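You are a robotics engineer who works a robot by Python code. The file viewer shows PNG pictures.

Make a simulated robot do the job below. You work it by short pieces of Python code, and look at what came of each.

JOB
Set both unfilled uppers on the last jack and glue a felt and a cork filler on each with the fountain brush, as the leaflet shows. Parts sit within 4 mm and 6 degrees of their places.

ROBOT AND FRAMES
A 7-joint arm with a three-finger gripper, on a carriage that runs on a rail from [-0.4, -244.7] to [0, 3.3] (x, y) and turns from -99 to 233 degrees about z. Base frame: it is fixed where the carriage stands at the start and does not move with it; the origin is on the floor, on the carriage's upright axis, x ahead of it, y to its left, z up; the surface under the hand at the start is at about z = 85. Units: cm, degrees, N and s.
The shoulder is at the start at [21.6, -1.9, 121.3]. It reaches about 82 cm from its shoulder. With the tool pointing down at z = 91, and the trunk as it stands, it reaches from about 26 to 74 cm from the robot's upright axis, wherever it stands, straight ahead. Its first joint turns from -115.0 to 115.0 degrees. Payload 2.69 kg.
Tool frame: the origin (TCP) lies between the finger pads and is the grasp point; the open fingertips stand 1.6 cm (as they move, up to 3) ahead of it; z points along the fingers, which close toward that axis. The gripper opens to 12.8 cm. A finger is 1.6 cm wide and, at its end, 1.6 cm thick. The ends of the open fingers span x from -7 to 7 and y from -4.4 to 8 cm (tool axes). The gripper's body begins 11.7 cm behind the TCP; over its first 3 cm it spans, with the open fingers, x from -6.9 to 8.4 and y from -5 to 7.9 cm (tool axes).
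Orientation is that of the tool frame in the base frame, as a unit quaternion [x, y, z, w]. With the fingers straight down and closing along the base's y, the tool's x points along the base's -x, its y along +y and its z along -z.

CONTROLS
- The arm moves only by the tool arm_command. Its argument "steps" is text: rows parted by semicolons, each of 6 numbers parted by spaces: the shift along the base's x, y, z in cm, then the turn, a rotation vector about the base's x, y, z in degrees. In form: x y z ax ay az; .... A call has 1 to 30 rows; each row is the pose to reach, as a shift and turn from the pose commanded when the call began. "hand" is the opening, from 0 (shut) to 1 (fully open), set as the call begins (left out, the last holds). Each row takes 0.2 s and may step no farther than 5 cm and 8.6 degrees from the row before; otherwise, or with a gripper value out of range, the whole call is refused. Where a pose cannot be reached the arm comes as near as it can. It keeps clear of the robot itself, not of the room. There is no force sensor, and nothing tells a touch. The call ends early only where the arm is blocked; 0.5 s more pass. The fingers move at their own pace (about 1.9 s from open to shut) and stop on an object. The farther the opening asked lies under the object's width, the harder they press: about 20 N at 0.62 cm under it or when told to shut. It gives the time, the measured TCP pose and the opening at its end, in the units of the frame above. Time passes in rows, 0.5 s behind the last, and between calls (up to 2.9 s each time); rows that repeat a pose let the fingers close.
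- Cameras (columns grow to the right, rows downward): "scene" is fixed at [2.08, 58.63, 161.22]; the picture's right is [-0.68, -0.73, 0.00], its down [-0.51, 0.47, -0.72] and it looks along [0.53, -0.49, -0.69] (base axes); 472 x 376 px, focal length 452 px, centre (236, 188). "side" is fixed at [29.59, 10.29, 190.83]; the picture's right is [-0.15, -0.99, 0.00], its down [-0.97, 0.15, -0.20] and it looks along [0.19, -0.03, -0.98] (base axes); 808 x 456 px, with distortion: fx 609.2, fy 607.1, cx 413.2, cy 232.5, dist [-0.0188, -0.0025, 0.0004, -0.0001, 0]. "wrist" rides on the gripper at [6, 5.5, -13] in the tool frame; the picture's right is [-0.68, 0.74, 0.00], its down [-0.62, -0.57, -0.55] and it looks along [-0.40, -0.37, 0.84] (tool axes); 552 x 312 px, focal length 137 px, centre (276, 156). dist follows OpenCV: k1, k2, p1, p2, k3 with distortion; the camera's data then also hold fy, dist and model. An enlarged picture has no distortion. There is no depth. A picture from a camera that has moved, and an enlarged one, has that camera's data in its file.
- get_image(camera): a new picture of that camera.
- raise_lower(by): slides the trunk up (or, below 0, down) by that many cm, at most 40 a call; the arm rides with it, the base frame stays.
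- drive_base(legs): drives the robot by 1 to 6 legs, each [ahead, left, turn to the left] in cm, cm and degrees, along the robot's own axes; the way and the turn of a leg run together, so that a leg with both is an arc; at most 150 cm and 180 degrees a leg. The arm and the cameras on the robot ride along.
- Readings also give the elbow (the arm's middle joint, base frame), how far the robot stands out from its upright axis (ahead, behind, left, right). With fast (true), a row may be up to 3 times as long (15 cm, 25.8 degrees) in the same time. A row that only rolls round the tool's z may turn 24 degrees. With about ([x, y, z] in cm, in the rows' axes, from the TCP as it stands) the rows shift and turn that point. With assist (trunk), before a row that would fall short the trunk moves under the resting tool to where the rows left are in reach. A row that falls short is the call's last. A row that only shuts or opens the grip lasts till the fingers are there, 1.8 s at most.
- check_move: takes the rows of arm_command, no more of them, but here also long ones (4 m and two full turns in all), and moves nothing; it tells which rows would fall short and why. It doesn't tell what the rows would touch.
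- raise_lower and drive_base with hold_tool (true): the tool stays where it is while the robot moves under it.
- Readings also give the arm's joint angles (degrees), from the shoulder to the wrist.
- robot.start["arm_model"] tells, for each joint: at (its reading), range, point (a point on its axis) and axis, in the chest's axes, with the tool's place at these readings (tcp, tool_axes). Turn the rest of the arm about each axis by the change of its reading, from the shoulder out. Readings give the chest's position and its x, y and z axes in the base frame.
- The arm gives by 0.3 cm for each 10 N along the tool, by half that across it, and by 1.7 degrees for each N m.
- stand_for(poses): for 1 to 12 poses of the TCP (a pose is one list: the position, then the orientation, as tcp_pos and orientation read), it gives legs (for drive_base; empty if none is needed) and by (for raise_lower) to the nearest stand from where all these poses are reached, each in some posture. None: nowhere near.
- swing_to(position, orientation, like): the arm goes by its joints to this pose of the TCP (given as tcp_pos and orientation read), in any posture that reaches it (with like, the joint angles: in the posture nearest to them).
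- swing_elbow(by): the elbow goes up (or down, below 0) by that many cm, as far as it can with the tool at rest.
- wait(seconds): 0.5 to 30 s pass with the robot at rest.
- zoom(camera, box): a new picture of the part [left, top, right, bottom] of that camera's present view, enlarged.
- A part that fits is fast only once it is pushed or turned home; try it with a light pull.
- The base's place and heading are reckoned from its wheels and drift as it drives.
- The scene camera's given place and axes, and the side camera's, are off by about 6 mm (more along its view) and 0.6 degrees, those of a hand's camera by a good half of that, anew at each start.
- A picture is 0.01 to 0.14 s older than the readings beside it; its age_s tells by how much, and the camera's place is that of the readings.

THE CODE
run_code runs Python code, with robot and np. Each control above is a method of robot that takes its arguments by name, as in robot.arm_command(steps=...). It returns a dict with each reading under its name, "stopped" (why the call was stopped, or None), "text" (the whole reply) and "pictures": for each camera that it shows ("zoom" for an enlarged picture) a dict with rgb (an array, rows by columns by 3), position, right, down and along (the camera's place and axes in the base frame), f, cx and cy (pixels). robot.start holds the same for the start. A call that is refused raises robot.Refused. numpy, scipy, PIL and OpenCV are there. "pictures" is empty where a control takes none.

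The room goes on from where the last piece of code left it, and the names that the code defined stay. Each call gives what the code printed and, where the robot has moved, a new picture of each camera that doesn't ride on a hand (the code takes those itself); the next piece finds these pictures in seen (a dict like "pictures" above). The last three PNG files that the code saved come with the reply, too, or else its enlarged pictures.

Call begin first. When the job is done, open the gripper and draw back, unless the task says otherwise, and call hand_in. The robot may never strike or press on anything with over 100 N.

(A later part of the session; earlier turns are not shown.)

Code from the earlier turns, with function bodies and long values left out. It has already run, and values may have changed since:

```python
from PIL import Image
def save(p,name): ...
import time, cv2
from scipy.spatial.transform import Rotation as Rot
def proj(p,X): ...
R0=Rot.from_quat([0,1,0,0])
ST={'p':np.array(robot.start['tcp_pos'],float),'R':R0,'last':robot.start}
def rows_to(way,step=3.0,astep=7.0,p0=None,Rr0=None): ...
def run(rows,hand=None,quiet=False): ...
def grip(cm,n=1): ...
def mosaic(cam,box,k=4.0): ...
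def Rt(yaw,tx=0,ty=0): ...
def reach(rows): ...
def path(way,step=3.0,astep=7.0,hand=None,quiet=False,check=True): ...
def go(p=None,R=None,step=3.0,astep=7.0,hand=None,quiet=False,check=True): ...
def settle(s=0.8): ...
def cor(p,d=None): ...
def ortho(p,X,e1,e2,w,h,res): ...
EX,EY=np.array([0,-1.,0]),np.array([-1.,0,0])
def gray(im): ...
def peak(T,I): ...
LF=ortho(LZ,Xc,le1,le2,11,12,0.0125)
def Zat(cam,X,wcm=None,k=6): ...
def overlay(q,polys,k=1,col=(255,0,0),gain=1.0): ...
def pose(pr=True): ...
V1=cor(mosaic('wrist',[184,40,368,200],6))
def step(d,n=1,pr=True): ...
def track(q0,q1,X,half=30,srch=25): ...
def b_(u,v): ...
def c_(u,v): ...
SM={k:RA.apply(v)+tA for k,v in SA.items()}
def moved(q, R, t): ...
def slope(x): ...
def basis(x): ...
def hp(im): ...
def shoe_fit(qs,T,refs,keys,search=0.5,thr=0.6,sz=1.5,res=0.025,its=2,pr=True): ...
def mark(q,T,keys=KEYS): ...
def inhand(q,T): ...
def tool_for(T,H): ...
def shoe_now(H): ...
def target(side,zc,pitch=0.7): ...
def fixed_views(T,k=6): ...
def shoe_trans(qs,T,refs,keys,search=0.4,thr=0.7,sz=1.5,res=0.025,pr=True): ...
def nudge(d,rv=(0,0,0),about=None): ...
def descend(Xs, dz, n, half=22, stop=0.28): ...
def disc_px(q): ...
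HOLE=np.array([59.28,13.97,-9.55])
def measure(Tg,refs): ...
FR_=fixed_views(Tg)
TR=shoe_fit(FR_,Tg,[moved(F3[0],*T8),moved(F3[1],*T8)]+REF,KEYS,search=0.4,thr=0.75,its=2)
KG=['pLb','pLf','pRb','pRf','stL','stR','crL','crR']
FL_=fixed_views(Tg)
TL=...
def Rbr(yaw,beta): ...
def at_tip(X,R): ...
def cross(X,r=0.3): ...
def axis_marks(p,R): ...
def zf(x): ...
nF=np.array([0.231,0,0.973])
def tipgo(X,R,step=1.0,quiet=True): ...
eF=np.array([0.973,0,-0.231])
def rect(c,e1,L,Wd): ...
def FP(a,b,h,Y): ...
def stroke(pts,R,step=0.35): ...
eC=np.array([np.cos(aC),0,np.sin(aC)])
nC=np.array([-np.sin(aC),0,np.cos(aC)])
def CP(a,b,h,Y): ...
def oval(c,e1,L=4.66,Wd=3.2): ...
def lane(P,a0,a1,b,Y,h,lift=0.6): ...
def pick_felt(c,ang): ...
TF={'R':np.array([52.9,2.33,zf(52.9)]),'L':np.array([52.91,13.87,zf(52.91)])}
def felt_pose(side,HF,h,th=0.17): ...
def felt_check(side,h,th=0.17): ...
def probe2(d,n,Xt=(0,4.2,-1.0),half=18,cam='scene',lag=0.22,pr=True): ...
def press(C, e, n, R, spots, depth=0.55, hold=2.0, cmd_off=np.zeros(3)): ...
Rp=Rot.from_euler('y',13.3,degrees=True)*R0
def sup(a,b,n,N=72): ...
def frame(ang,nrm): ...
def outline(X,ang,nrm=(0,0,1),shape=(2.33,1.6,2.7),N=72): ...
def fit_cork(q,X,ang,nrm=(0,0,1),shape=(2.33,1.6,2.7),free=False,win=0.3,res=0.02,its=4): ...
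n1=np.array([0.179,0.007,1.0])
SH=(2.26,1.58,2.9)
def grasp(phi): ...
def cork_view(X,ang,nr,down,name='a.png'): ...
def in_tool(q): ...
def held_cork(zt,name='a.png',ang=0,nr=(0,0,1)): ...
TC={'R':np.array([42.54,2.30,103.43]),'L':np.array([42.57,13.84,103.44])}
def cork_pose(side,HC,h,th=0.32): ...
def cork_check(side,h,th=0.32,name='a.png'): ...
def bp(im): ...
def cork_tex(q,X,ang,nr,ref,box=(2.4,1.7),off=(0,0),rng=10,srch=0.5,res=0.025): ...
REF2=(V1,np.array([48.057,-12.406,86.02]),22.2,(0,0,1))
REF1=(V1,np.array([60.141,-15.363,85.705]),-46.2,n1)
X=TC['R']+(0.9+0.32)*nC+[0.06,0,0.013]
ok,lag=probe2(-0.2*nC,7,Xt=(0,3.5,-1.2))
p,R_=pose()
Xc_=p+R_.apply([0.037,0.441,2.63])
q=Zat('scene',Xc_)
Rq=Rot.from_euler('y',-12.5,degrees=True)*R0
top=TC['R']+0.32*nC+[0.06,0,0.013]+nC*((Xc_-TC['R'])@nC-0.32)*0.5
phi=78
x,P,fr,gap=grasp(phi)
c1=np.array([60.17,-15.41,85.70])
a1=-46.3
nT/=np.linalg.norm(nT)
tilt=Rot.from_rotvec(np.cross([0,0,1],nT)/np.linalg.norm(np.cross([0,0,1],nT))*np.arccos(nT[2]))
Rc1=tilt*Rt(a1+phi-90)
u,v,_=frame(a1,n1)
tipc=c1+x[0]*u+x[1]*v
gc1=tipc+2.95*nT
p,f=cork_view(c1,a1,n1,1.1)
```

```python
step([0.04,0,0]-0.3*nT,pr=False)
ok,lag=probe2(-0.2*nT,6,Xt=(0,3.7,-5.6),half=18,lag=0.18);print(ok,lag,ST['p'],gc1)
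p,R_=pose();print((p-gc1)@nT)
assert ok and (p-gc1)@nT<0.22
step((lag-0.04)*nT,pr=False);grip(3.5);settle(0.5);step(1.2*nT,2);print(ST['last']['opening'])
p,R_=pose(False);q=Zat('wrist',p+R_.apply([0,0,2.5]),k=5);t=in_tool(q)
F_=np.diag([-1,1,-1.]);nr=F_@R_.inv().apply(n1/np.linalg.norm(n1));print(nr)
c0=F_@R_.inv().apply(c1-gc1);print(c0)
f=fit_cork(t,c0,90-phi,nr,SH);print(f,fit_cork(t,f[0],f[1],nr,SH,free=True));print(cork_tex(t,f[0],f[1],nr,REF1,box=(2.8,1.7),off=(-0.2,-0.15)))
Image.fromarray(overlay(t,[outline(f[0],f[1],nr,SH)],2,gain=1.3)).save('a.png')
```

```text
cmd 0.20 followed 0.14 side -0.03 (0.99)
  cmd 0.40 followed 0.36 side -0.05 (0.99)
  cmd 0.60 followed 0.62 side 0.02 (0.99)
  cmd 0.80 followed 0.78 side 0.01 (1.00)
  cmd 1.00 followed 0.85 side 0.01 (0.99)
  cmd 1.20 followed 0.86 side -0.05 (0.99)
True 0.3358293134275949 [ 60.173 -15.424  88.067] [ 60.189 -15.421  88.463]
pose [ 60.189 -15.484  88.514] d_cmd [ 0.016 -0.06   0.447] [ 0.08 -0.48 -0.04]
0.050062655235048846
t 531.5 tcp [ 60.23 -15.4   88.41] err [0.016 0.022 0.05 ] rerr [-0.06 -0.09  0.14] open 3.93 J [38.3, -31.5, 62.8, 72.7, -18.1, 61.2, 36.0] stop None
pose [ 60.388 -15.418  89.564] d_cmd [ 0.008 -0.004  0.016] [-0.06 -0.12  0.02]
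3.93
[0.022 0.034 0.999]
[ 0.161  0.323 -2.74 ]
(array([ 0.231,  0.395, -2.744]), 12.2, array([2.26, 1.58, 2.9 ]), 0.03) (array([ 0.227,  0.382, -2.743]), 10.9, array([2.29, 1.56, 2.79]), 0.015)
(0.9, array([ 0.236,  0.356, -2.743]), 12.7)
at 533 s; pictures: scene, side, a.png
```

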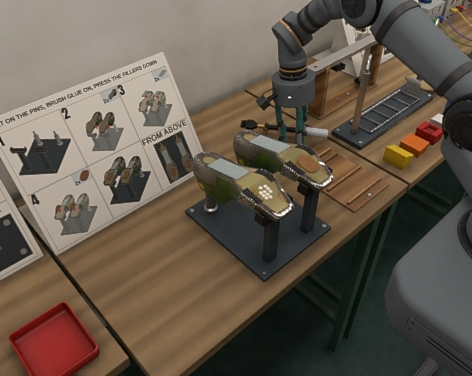

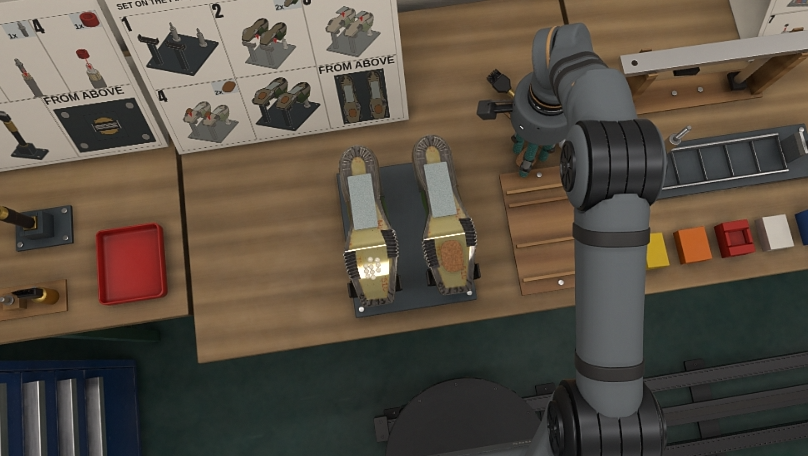

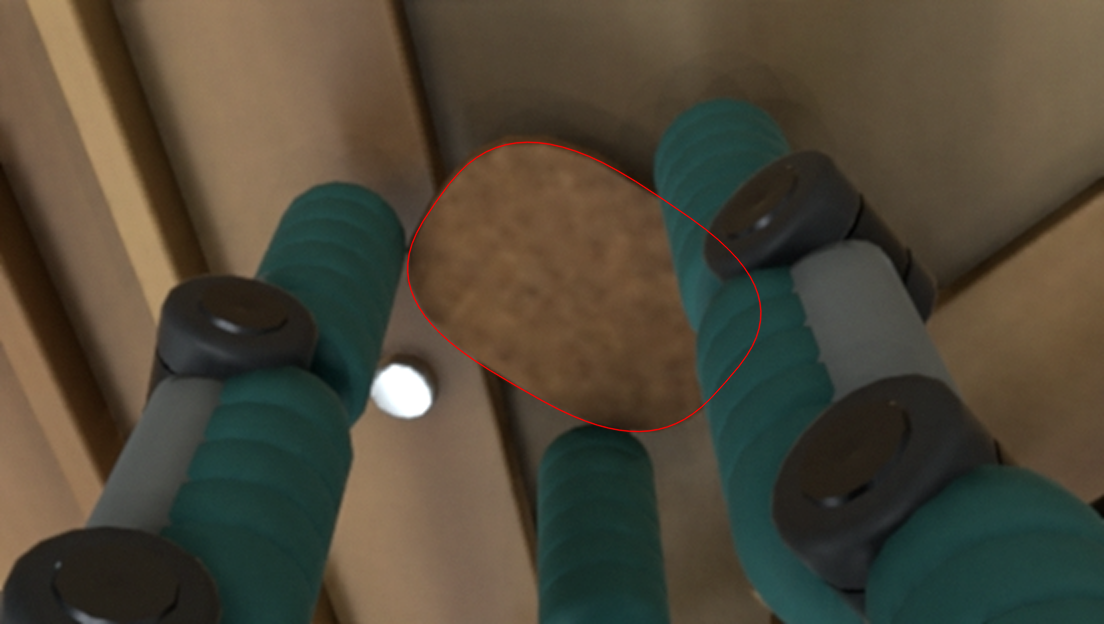

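```python
cH=np.array([0.235,0.365,-2.743]);aH=12.3
Mc=np.stack(frame(aH,nr),1);Mw=np.stack([eC,[0,1,0],nC],1);Rc=Rot.from_matrix(Mw@Mc.T@F_)
def topC(side,h): return TC[side]+(h+0.32)*nC+[0.06,0,0.013]
pc=topC('L',0.9)-Rc.apply(F_@cH)
path([(ST['p']+[0,0,6],ST['R']),([54,-12,112],Rt(-30)),([47,6,114],Rt(-12)),(pc+5*nC,Rc)],step=3.5);go(pc,Rc,step=1.2);settle(0.5);p,R_=pose()
q=Zat('wrist',p+R_.apply([0,0,2.5]),k=5)
print('hand',cork_tex(in_tool(q),cH,aH,nr,REF1,box=(2.8,1.7),off=(-0.2,-0.15)))
X=topC('L',0.9);b=cork_tex(q,X,0,nC,REF1,box=(2.8,1.7),off=(-0.2,-0.15));print('world',b[0],b[1]-X,b[2])
o=cork_check('L',0.9)
```

```text
t 536.8 tcp [ 40.19  13.48 112.16] err [-0.128  0.023  0.059] rerr [0.21 0.07 0.14] open 3.93 J [23.9, -79.3, -3.8, 127.5, -29.0, 55.4, 61.6] stop None
t 538.3 tcp [ 41.39  13.48 107.25] err [-0.01   0.023  0.031] rerr [-0.   0.1  0. ] open 3.93 J [28.5, -82.3, 5.2, 130.3, -28.6, 42.0, 68.7] stop None
pose [ 41.487  13.4   107.244] d_cmd [ 0.087 -0.057  0.025] [-0.03  0.01 -0.04]
hand (0.72, array([ 0.223,  0.348, -2.742]), 12.8)
world 0.73 [ 0.072 -0.074  0.016] 1.0
scene [ 0.075 -0.111  0.017] (0.7, array([2.26, 1.58, 2.9 ]), 0.041)
side [-0.117  0.165 -0.026] (-5.3, array([2.26, 1.58, 2.9 ]), 0.082)
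at 539 s; pictures: scene, side, a.png
```

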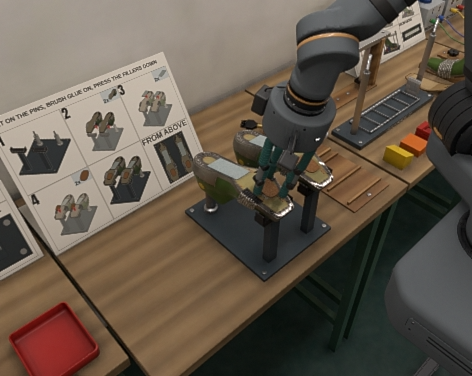

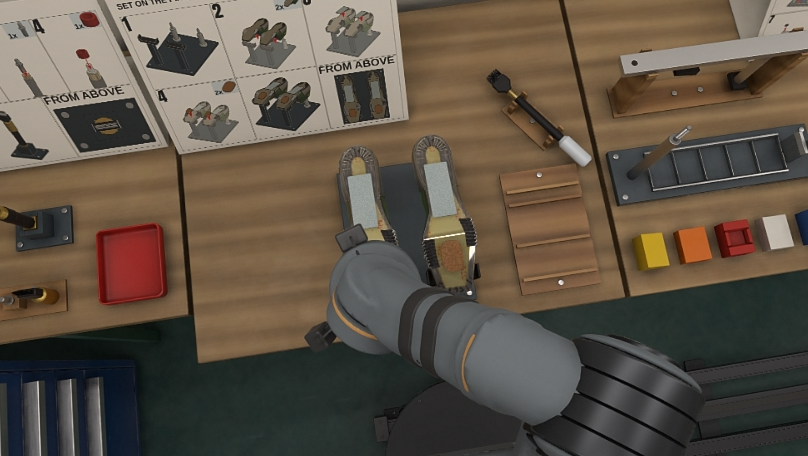

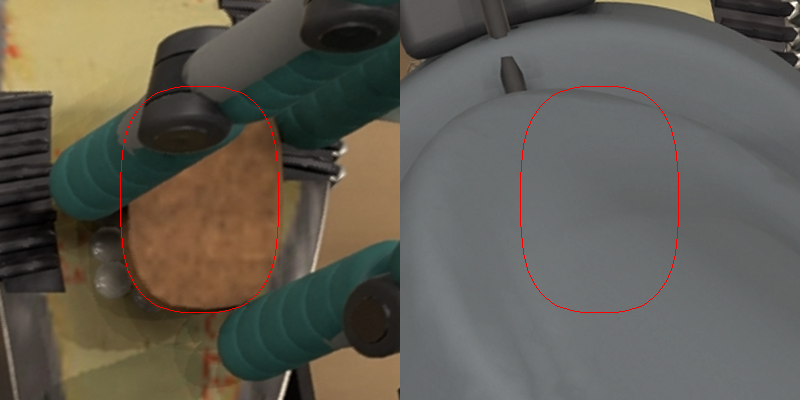

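```python
nudge(-0.07*eC+[0,0.09,0]-0.3*nC,-0.8*nC,about=X)
ok,lag=probe2(-0.2*nC,7,Xt=(0,3.5,-1.2));print(ok,lag);assert ok
p,R_=pose();Xc_=p+R_.apply(F_@cH);print('top',Xc_-topC('L',0))
step((lag-0.05)*nC,pr=False);grip(5.0);step(1.6*nC,2,pr=False);grip(0)
press(topC('L',0),eC,nC,Rq,[0],depth=0.6,hold=4)
go(ST['p']+5*nC,step=2.5,quiet=True)
go([48,-16,114],Rt(0));print(ST['last']['time_s'])
o=cork_check('L',0.0);o=cork_check('R',0.0,name='b.png');felt_check('L',0);felt_check('R',0);
```

```text
cmd 0.20 followed 0.18 side 0.04 (1.00)
  cmd 0.40 followed 0.30 side 0.09 (1.00)
  cmd 0.60 followed 0.57 side 0.03 (0.99)
  cmd 0.80 followed 0.70 side 0.05 (0.99)
  cmd 1.00 followed 0.71 side 0.06 (0.99)
True 0.28655361451780326
pose [ 41.631  13.559 106.348] d_cmd [0.023 0.007 0.414] [-0.22 -0.01 -0.07]
top [0.042 0.086 0.007]
t 542.9 tcp [ 41.38  13.67 106.07] err [-0.177  0.118 -0.095] rerr [-0.2   0.01 -0.04] open 5.02 J [28.3, -82.4, 7.1, 131.0, -29.3, 39.4, 72.0] stop None
t 544.8 tcp [ 41.14  13.64 107.78] err [-0.07   0.088  0.053] rerr [-0.2   0.01 -0.04] open 0.25 J [27.7, -82.3, 4.4, 129.9, -28.9, 43.8, 69.4] stop None
  press at 0 give 0.69 tip above top 0.09
t 554.8 tcp [ 47.95 -15.81 113.98] err [-0.05  0.19 -0.02] rerr [-0.23  0.    0.  ] open 0.25 J [52.7, -46.8, 12.7, 99.5, -23.0, 80.2, -28.7] stop None
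554.8
scene [-0.017  0.155 -0.004] (-0.9, array([2.26, 1.58, 2.9 ]), 0.02)
side [-0.026  0.129 -0.006] (-1.1, array([2.26, 1.58, 2.9 ]), 0.019)
scene [-0.082  0.085 -0.018] (1.7, array([2.26, 1.58, 2.9 ]), 0.002)
side [-0.019 -0.032 -0.004] (0.1, array([2.26, 1.58, 2.9 ]), 0.02)
scene [-0.009  0.065  0.002] (np.float64(0.3), np.float64(9.12), np.float64(3.57), 88, 0.006)
side [-0.062  0.099  0.015] (np.float64(0.28), np.float64(9.1), np.float64(3.54), 88, 0.008)
scene [ 0.087 -0.031 -0.021] (np.float64(-0.14), np.float64(9.15), np.float64(3.59), 90, 0.006)
side [ 0.041 -0.008 -0.01 ] (np.float64(-0.06), np.float64(9.11), np.float64(3.55), 88, 0.005)
at 555 s; pictures: scene, side, a.png, b.png
```

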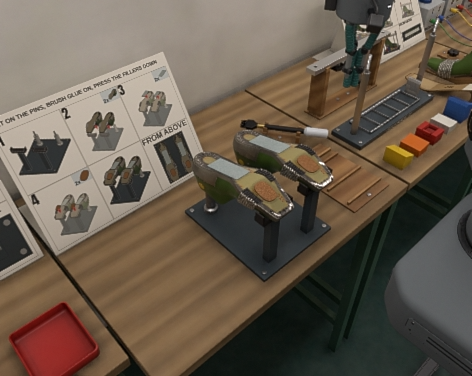

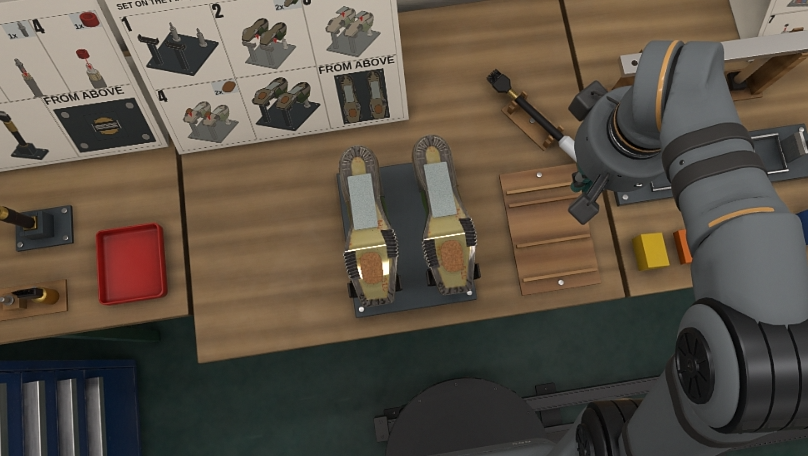

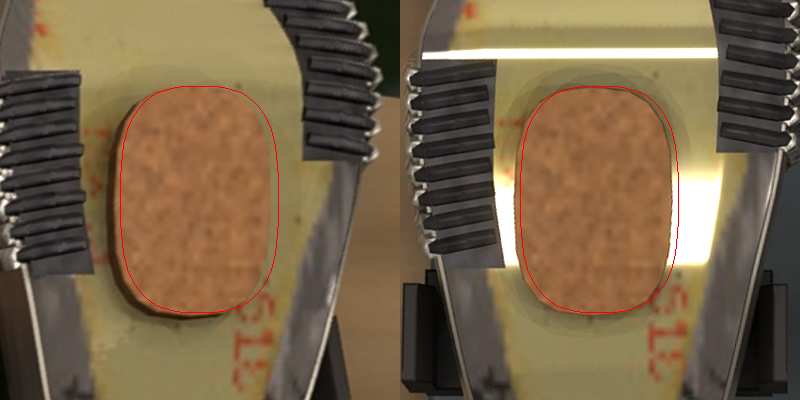

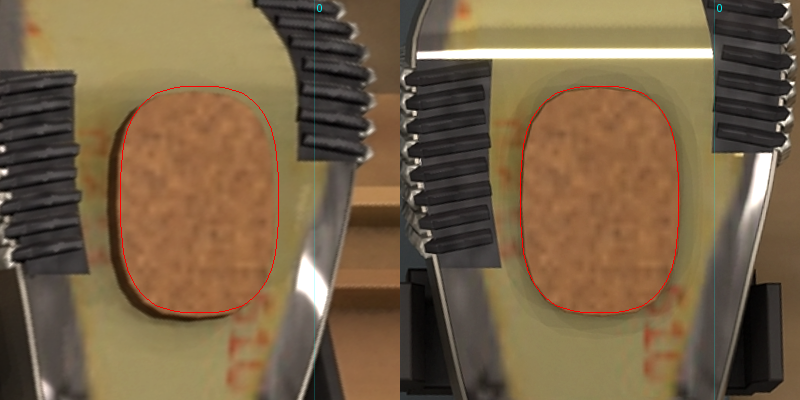

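```python
def pull_test(top,R,cTool,n,o_contact,patches,lift=0.25):
    g=top-R.apply(cTool)
    go(g+5*n,R,step=3.5,hand=(o_contact+1.1)/12.8,quiet=True);go(g+0.6*n,R,step=1.2,quiet=True)
    go(g+0.04*n,R,step=0.3,quiet=True);p,R_=pose()
    r=run([(ST['p'],ST['R'])],hand=(o_contact-0.22)/12.8,quiet=True);settle(0.5);print('opening',ST['last']['opening'],'asked',o_contact-0.22)
    C=top+[0,0,1];q0=Zat('scene',C);step(lift*n,2,pr=False);q1=Zat('scene',C)
    for nm,X,half in patches+[('finger',p+R_.apply([0,o_contact/2+1.5,-1.2]),16)]:
        m,sc=track(q0,q1,np.array(X,float),half,srch=15);z=(X-q0['position'])@q0['along'];e=(proj(q0,X+n)-proj(q0,X))*z/q0['f']
        print('   %s rose %.3f (%.2f)'%(nm,(m@e)/(e@e),sc))
    step(-lift*n,2,pr=False);run([(ST['p'],ST['R'])],hand=(o_contact+1.1)/12.8,quiet=True);go(ST['p']+5*n,step=1.7,quiet=True)
    Image.fromarray(np.hstack([q0['rgb'],q1['rgb']])).save('a.png')
topR=TF['R']+0.17*nF+[0.04,-0.01,-0.01]
pull_test(topR,Rp,np.array([0,0.9,2.78]),nF,5.33,[('felt',topR-2.3*eF,16),('felt corner',topR-4.3*eF+[0,1.5,0],12),('upper',TR[0].apply(SM['pLb'])+TR[1],14),('heel',TR[0].apply(SM['crL'])+TR[1]+[1.5,0,-0.3],14)])
```

```text
pose [ 53.557   1.283 105.195] d_cmd [-0.071 -0.137 -0.055] [-0.08 -0.19  0.04]
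opening 5.32 asked 5.11
   felt rose 0.037 (0.99)
   felt corner rose 0.038 (1.00)
   upper rose 0.035 (1.00)
   heel rose 0.053 (0.97)
   finger rose 0.039 (1.00)
at 563 s; pictures: scene, side, a.png
```

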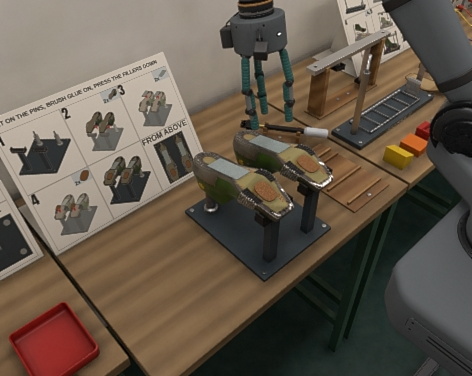

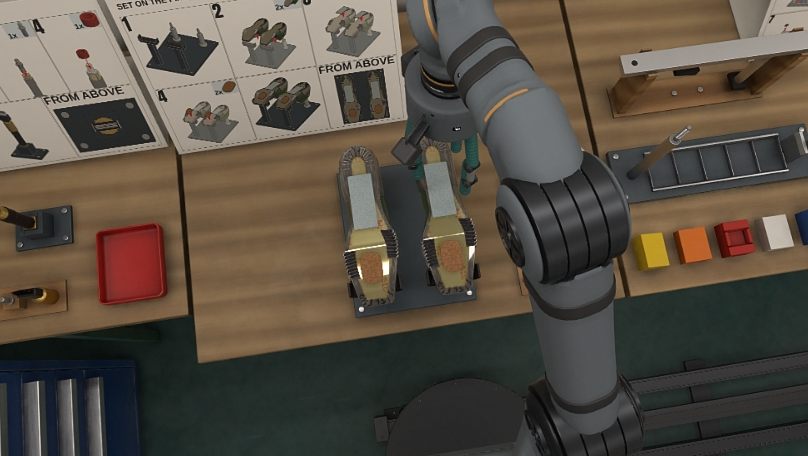

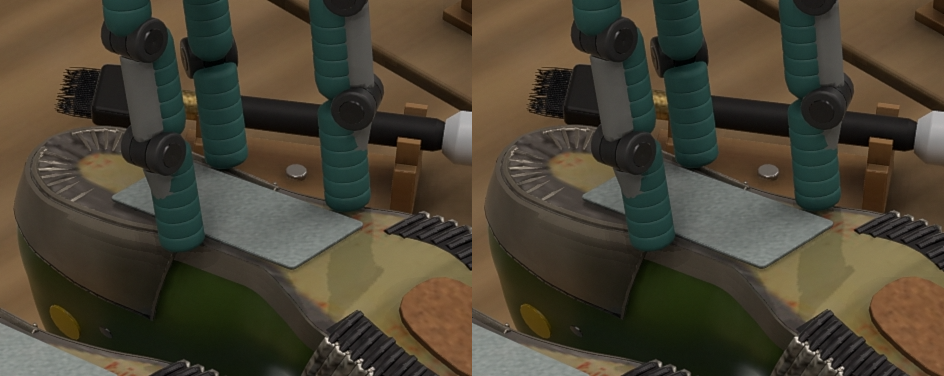

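```python
def pts(T): return [('upper ball',T[0].apply(SM['pLb'])+T[1]+[0,0.5,0],12),('upper heel',T[0].apply(SM['crL'])+T[1]+[1.5,0,-0.3],14)]
print('right felt');pull_test(topR+[0.04,0.08,0],Rp,np.array([0,0.9,2.78]),nF,5.33,[('felt',topR-2.3*eF,16)]+pts(TR),lift=0.45)
topL=TF['L']+0.17*nF+[-0.05,0.09,0.01]
print('left felt');pull_test(topL,Rp,np.array([0,0.9,2.78]),nF,5.33,[('felt',topL-2.3*eF,16)]+pts(TL),lift=0.45)
```

```text
right felt
pose [ 53.596   1.45  105.316] d_cmd [-0.072 -0.05   0.066] [-0.1  -0.16 -0.12]
opening 5.33 asked 5.11
   felt rose 0.210 (0.98)
   upper ball rose 0.189 (1.00)
   upper heel rose 0.208 (0.98)
   finger rose 0.231 (0.99)
left felt
pose [ 53.549  12.981 105.328] d_cmd [ 0.001 -0.079  0.061] [ 0.01 -0.01 -0.22]
opening 5.38 asked 5.11
   felt rose 0.262 (0.98)
   upper ball rose 0.339 (1.00)
   upper heel rose 0.188 (0.96)
   finger rose 0.246 (0.99)
at 578 s; pictures: scene, side, a.png
```

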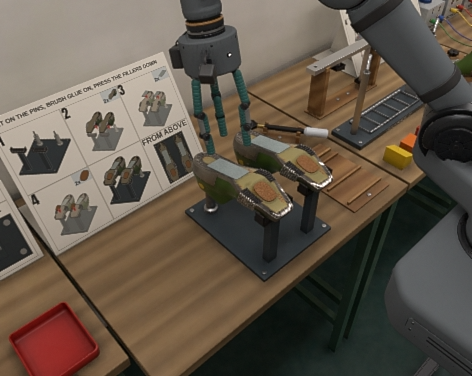

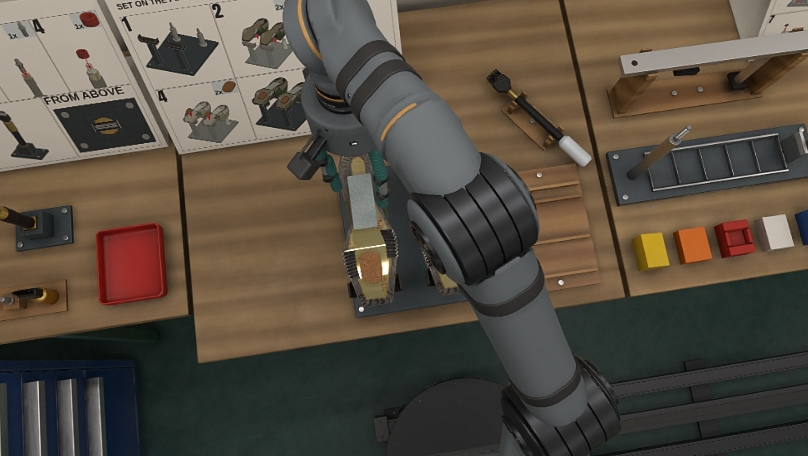

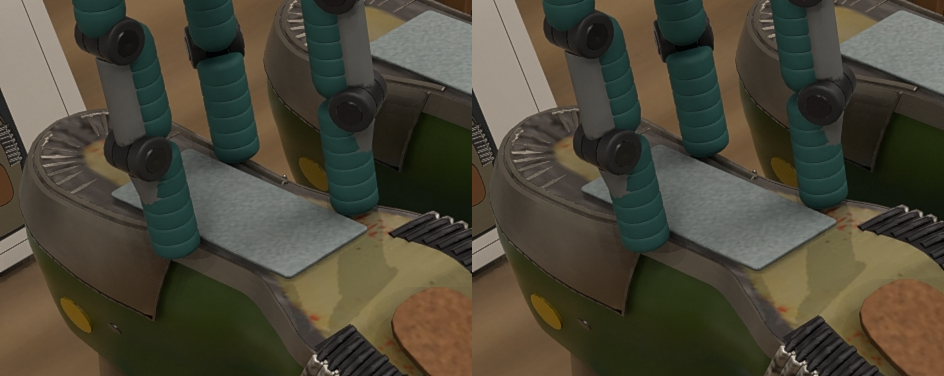

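```python
def ptsC(T): return [('upper toe',T[0].apply([38.2,15.0,-0.75])+T[1],14),('upper ball',T[0].apply(SM['pLf'])+T[1]+[0.2,0.6,0],10)]
go([47,12,114],Rt(0),quiet=True)
cL_=topC('L',0)+[-0.025,0.13,0];print('left cork');pull_test(cL_,Rot.from_euler('y',-12.5,degrees=True)*Rt(-1),np.array([0,0.41,2.68]),nC,3.94,[('cork',cL_-0.9*eC+[0,-0.3,0],14)]+ptsC(TL),lift=0.3)
go([46,6,113],Rt(0),quiet=True)
cR_=topC('R',0)+[-0.02,-0.03,0];print('right cork');pull_test(cR_,Rq,np.array([0,0.41,2.68]),nC,3.94,[('cork',cR_-0.9*eC+[0,-0.3,0],14)]+ptsC(TR),lift=0.3)
```

```text
left cork
pose [ 41.994  13.5   106.526] d_cmd [ 0.054 -0.06   0.107] [ 0.07  0.15 -0.34]
opening 4.02 asked 3.7199999999999998
   cork rose 0.133 (0.98)
   upper toe rose 0.082 (0.92)
   upper ball rose 0.122 (0.94)
   finger rose 0.154 (1.00)
right cork
pose [ 42.002   1.866 106.352] d_cmd [ 0.08   0.006 -0.059] [ 0.14  0.21 -0.08]
opening 4.0 asked 3.7199999999999998
   cork rose 0.215 (0.98)
   upper toe rose 0.137 (0.80)
   upper ball rose 0.181 (0.81)
   finger rose 0.253 (1.00)
at 597 s; pictures: scene, side, a.png
```

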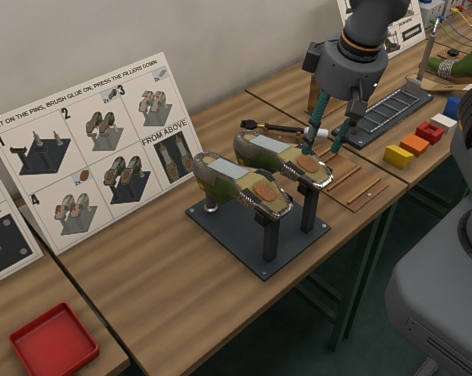

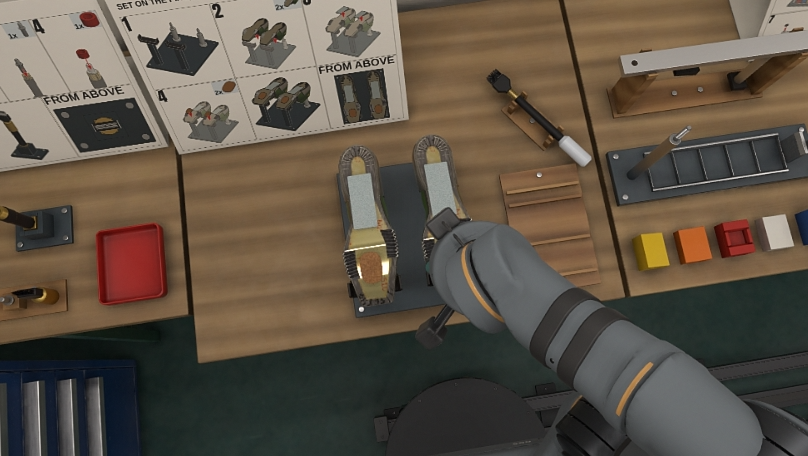

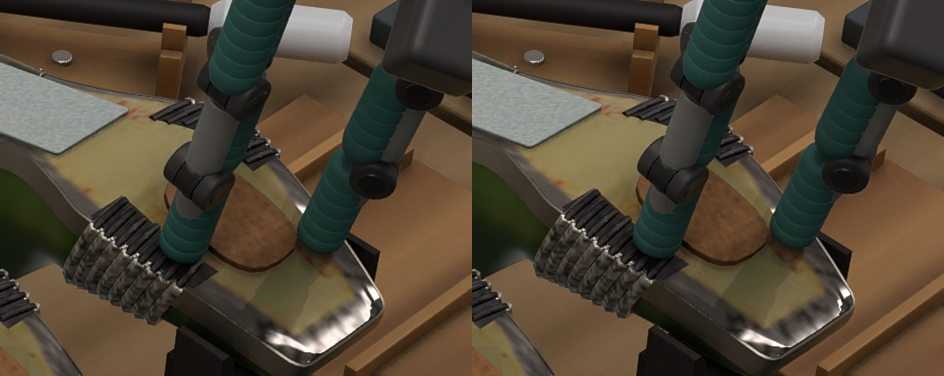

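```python
go([42,-8,116],Rt(0),hand=1);go([38,-24,120],Rt(0));settle(3)
for nm,T,F in (('R',TR,FR_),('L',TL,FL_)):
    Fv=fixed_views(T);Tn=shoe_fit(Fv,T,[moved(F[0],*T),moved(F[1],*T)],KG,search=0.4,thr=0.75,its=2,pr=False)
    print(nm,'upper rot',Tn[0].as_rotvec(degrees=True),'hole',Tn[0].apply(HOLE)+Tn[1],'toe',Tn[0].apply([40,13.89,-1.9])+Tn[1],'was',T[0].apply([40,13.89,-1.9])+T[1])
    felt_check(nm,0);cork_check(nm,0,name='tmp.png')
ME=cor(mosaic('side',[320,55,620,330],4));MCe=cor(mosaic('scene',[175,105,400,290],4))
# plan view at sole height beside the leaflet's panel, same scale
res=1/31.9;plan=ortho(ME,[61.83-(480-126.5)/31.88,17.46-(440-152.5)/31.9+0.07,103.0],EX,EY,880*res,960*res,res)
Image.fromarray(np.hstack([LF,plan])).resize((1320,720)).save('a.png');save(MCe,'b.png');Image.fromarray(ME['rgb']).resize((900,825)).save('c.png')
```

```text
t 597.9 tcp [ 41.81  -7.96 115.99] err [-0.19  0.04 -0.01] rerr [0.57 0.   0.  ] open 12.76 J [53.4, -62.8, 0.6, 109.7, -23.2, 82.5, -14.5] stop None
t 599.5 tcp [ 37.82 -23.99 120.02] err [-0.18  0.01  0.02] rerr [ 0.46 -0.11  0.  ] open 12.76 J [71.8, -52.8, 2.8, 97.8, -28.3, 95.1, -47.9] stop None
R upper rot [-0.073  1.157 -0.287] hole [59.004  2.342 92.665] toe [ 39.883   2.368 100.703] was [ 39.888   2.314 100.698]
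scene [ 0.083 -0.059 -0.02 ] (np.float64(-0.47), np.float64(9.15), np.float64(3.58), 90, 0.007)
side [ 0.037 -0.037 -0.009] (np.float64(-0.38), np.float64(9.11), np.float64(3.55), 88, 0.004)
scene [-0.081  0.116 -0.018] (1.3, array([2.26, 1.58, 2.9 ]), 0.001)
side [-0.022  0.001 -0.005] (0.1, array([2.26, 1.58, 2.9 ]), 0.021)
L upper rot [0.034 1.176 0.   ] hole [59.091 13.977 92.67 ] toe [ 39.972  13.892 100.714] was [ 39.927  13.817 100.716]
scene [ 0.054  0.091 -0.013] (np.float64(0.17), np.float64(9.13), np.float64(3.57), 88, 0.006)
side [-0.007  0.135  0.002] (np.float64(0.15), np.float64(9.1), np.float64(3.54), 88, 0.007)
scene [0.025 0.223 0.005] (-1.2, array([2.26, 1.58, 2.9 ]), 0.02)
side [0.02  0.188 0.004] (-0.9, array([2.26, 1.58, 2.9 ]), 0.021)
at 602 s; pictures: scene, side, a.png, b.png, c.png
```

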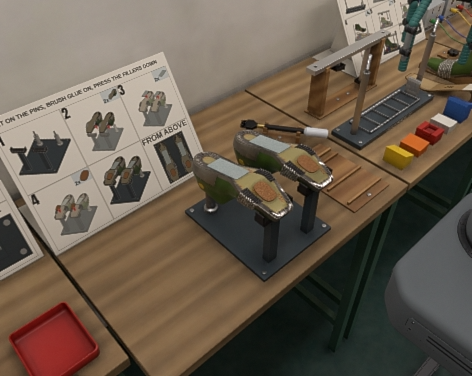

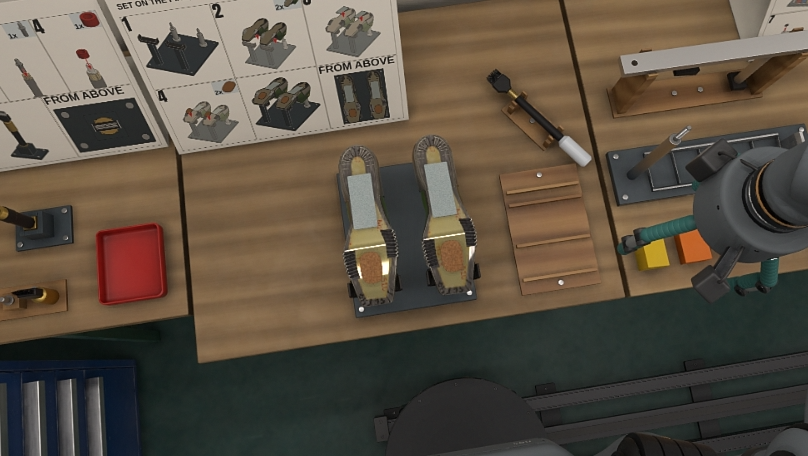

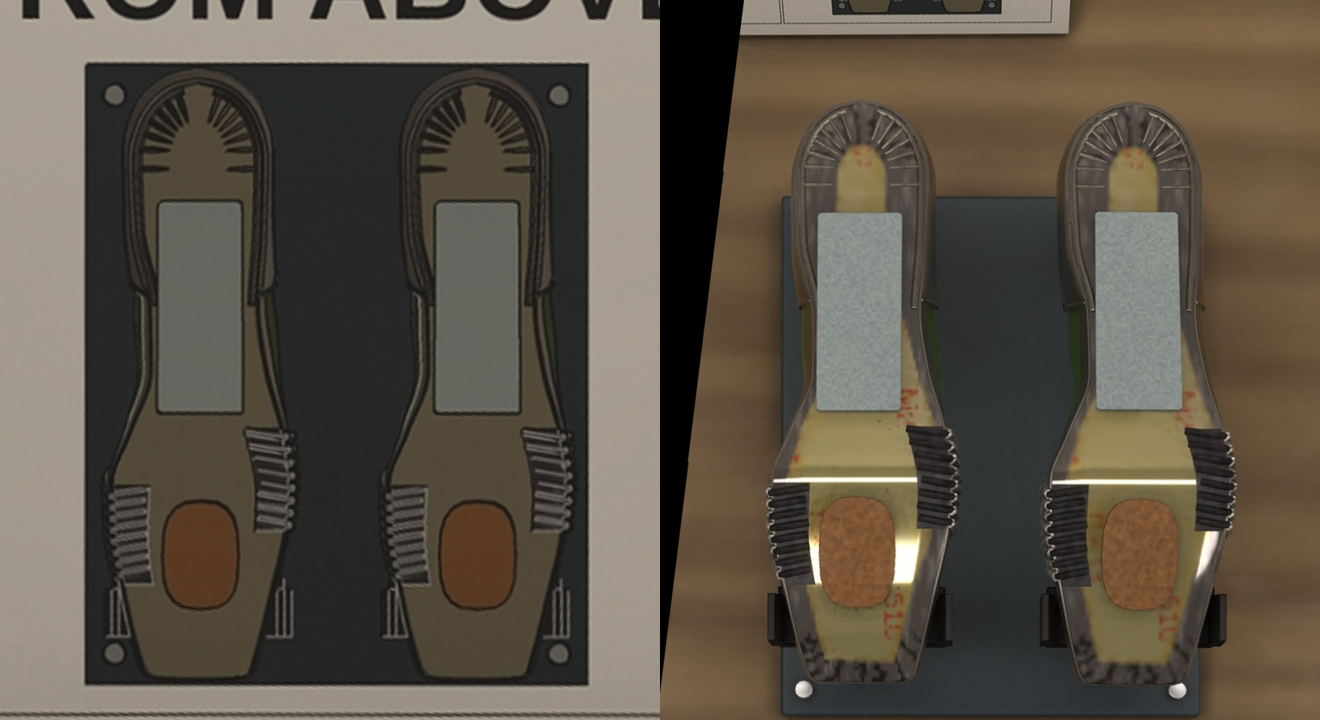

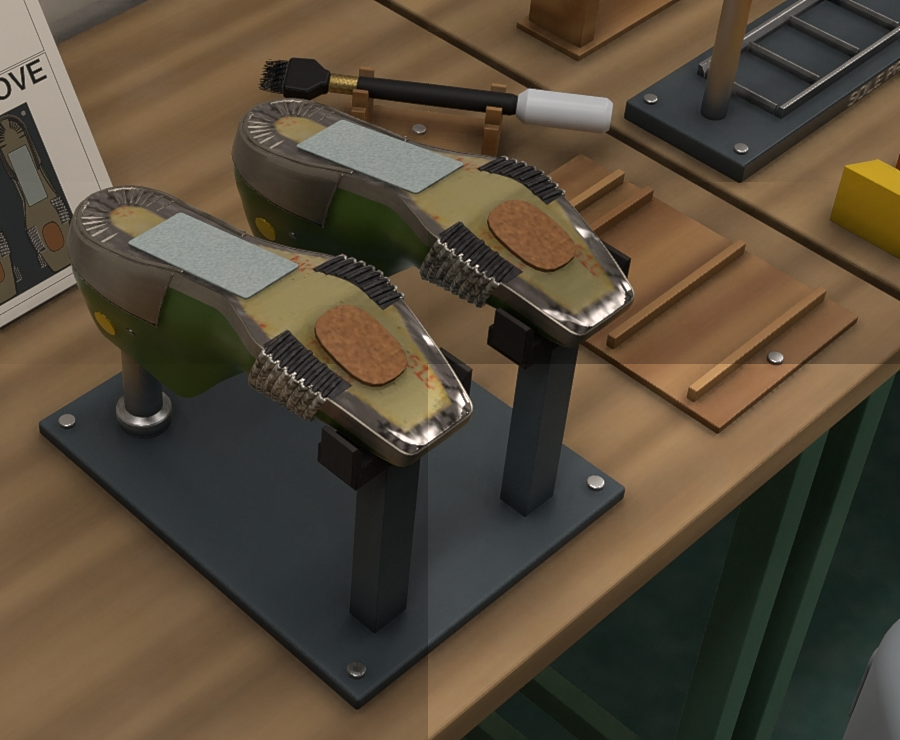

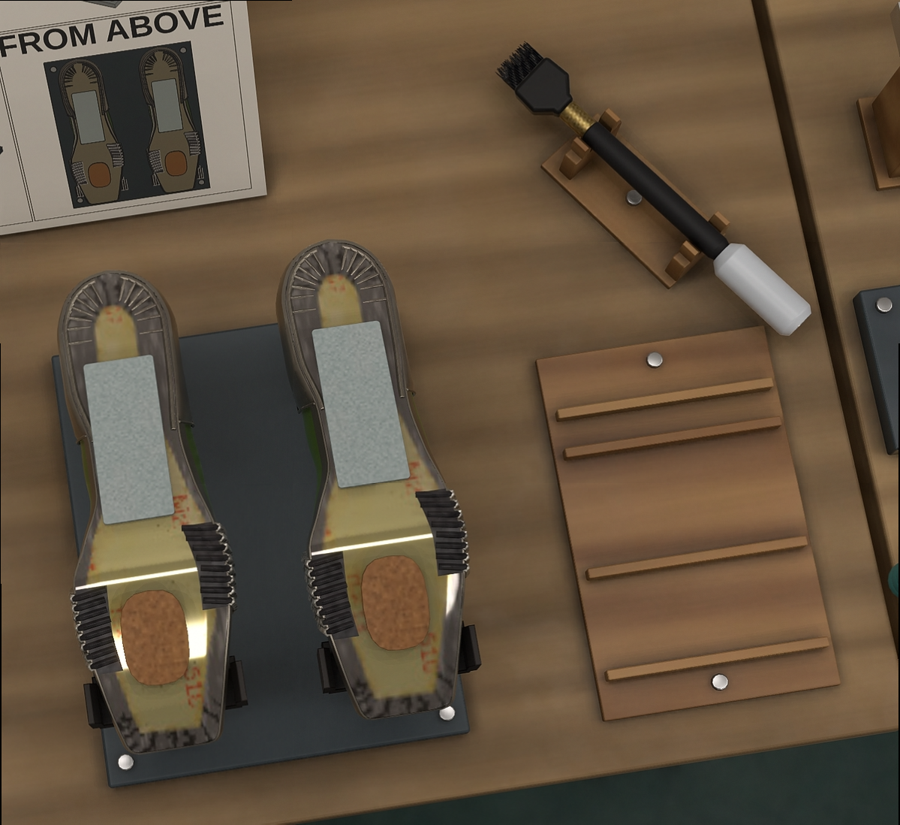

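Request:
hand_in()

```text
Handed in.
```

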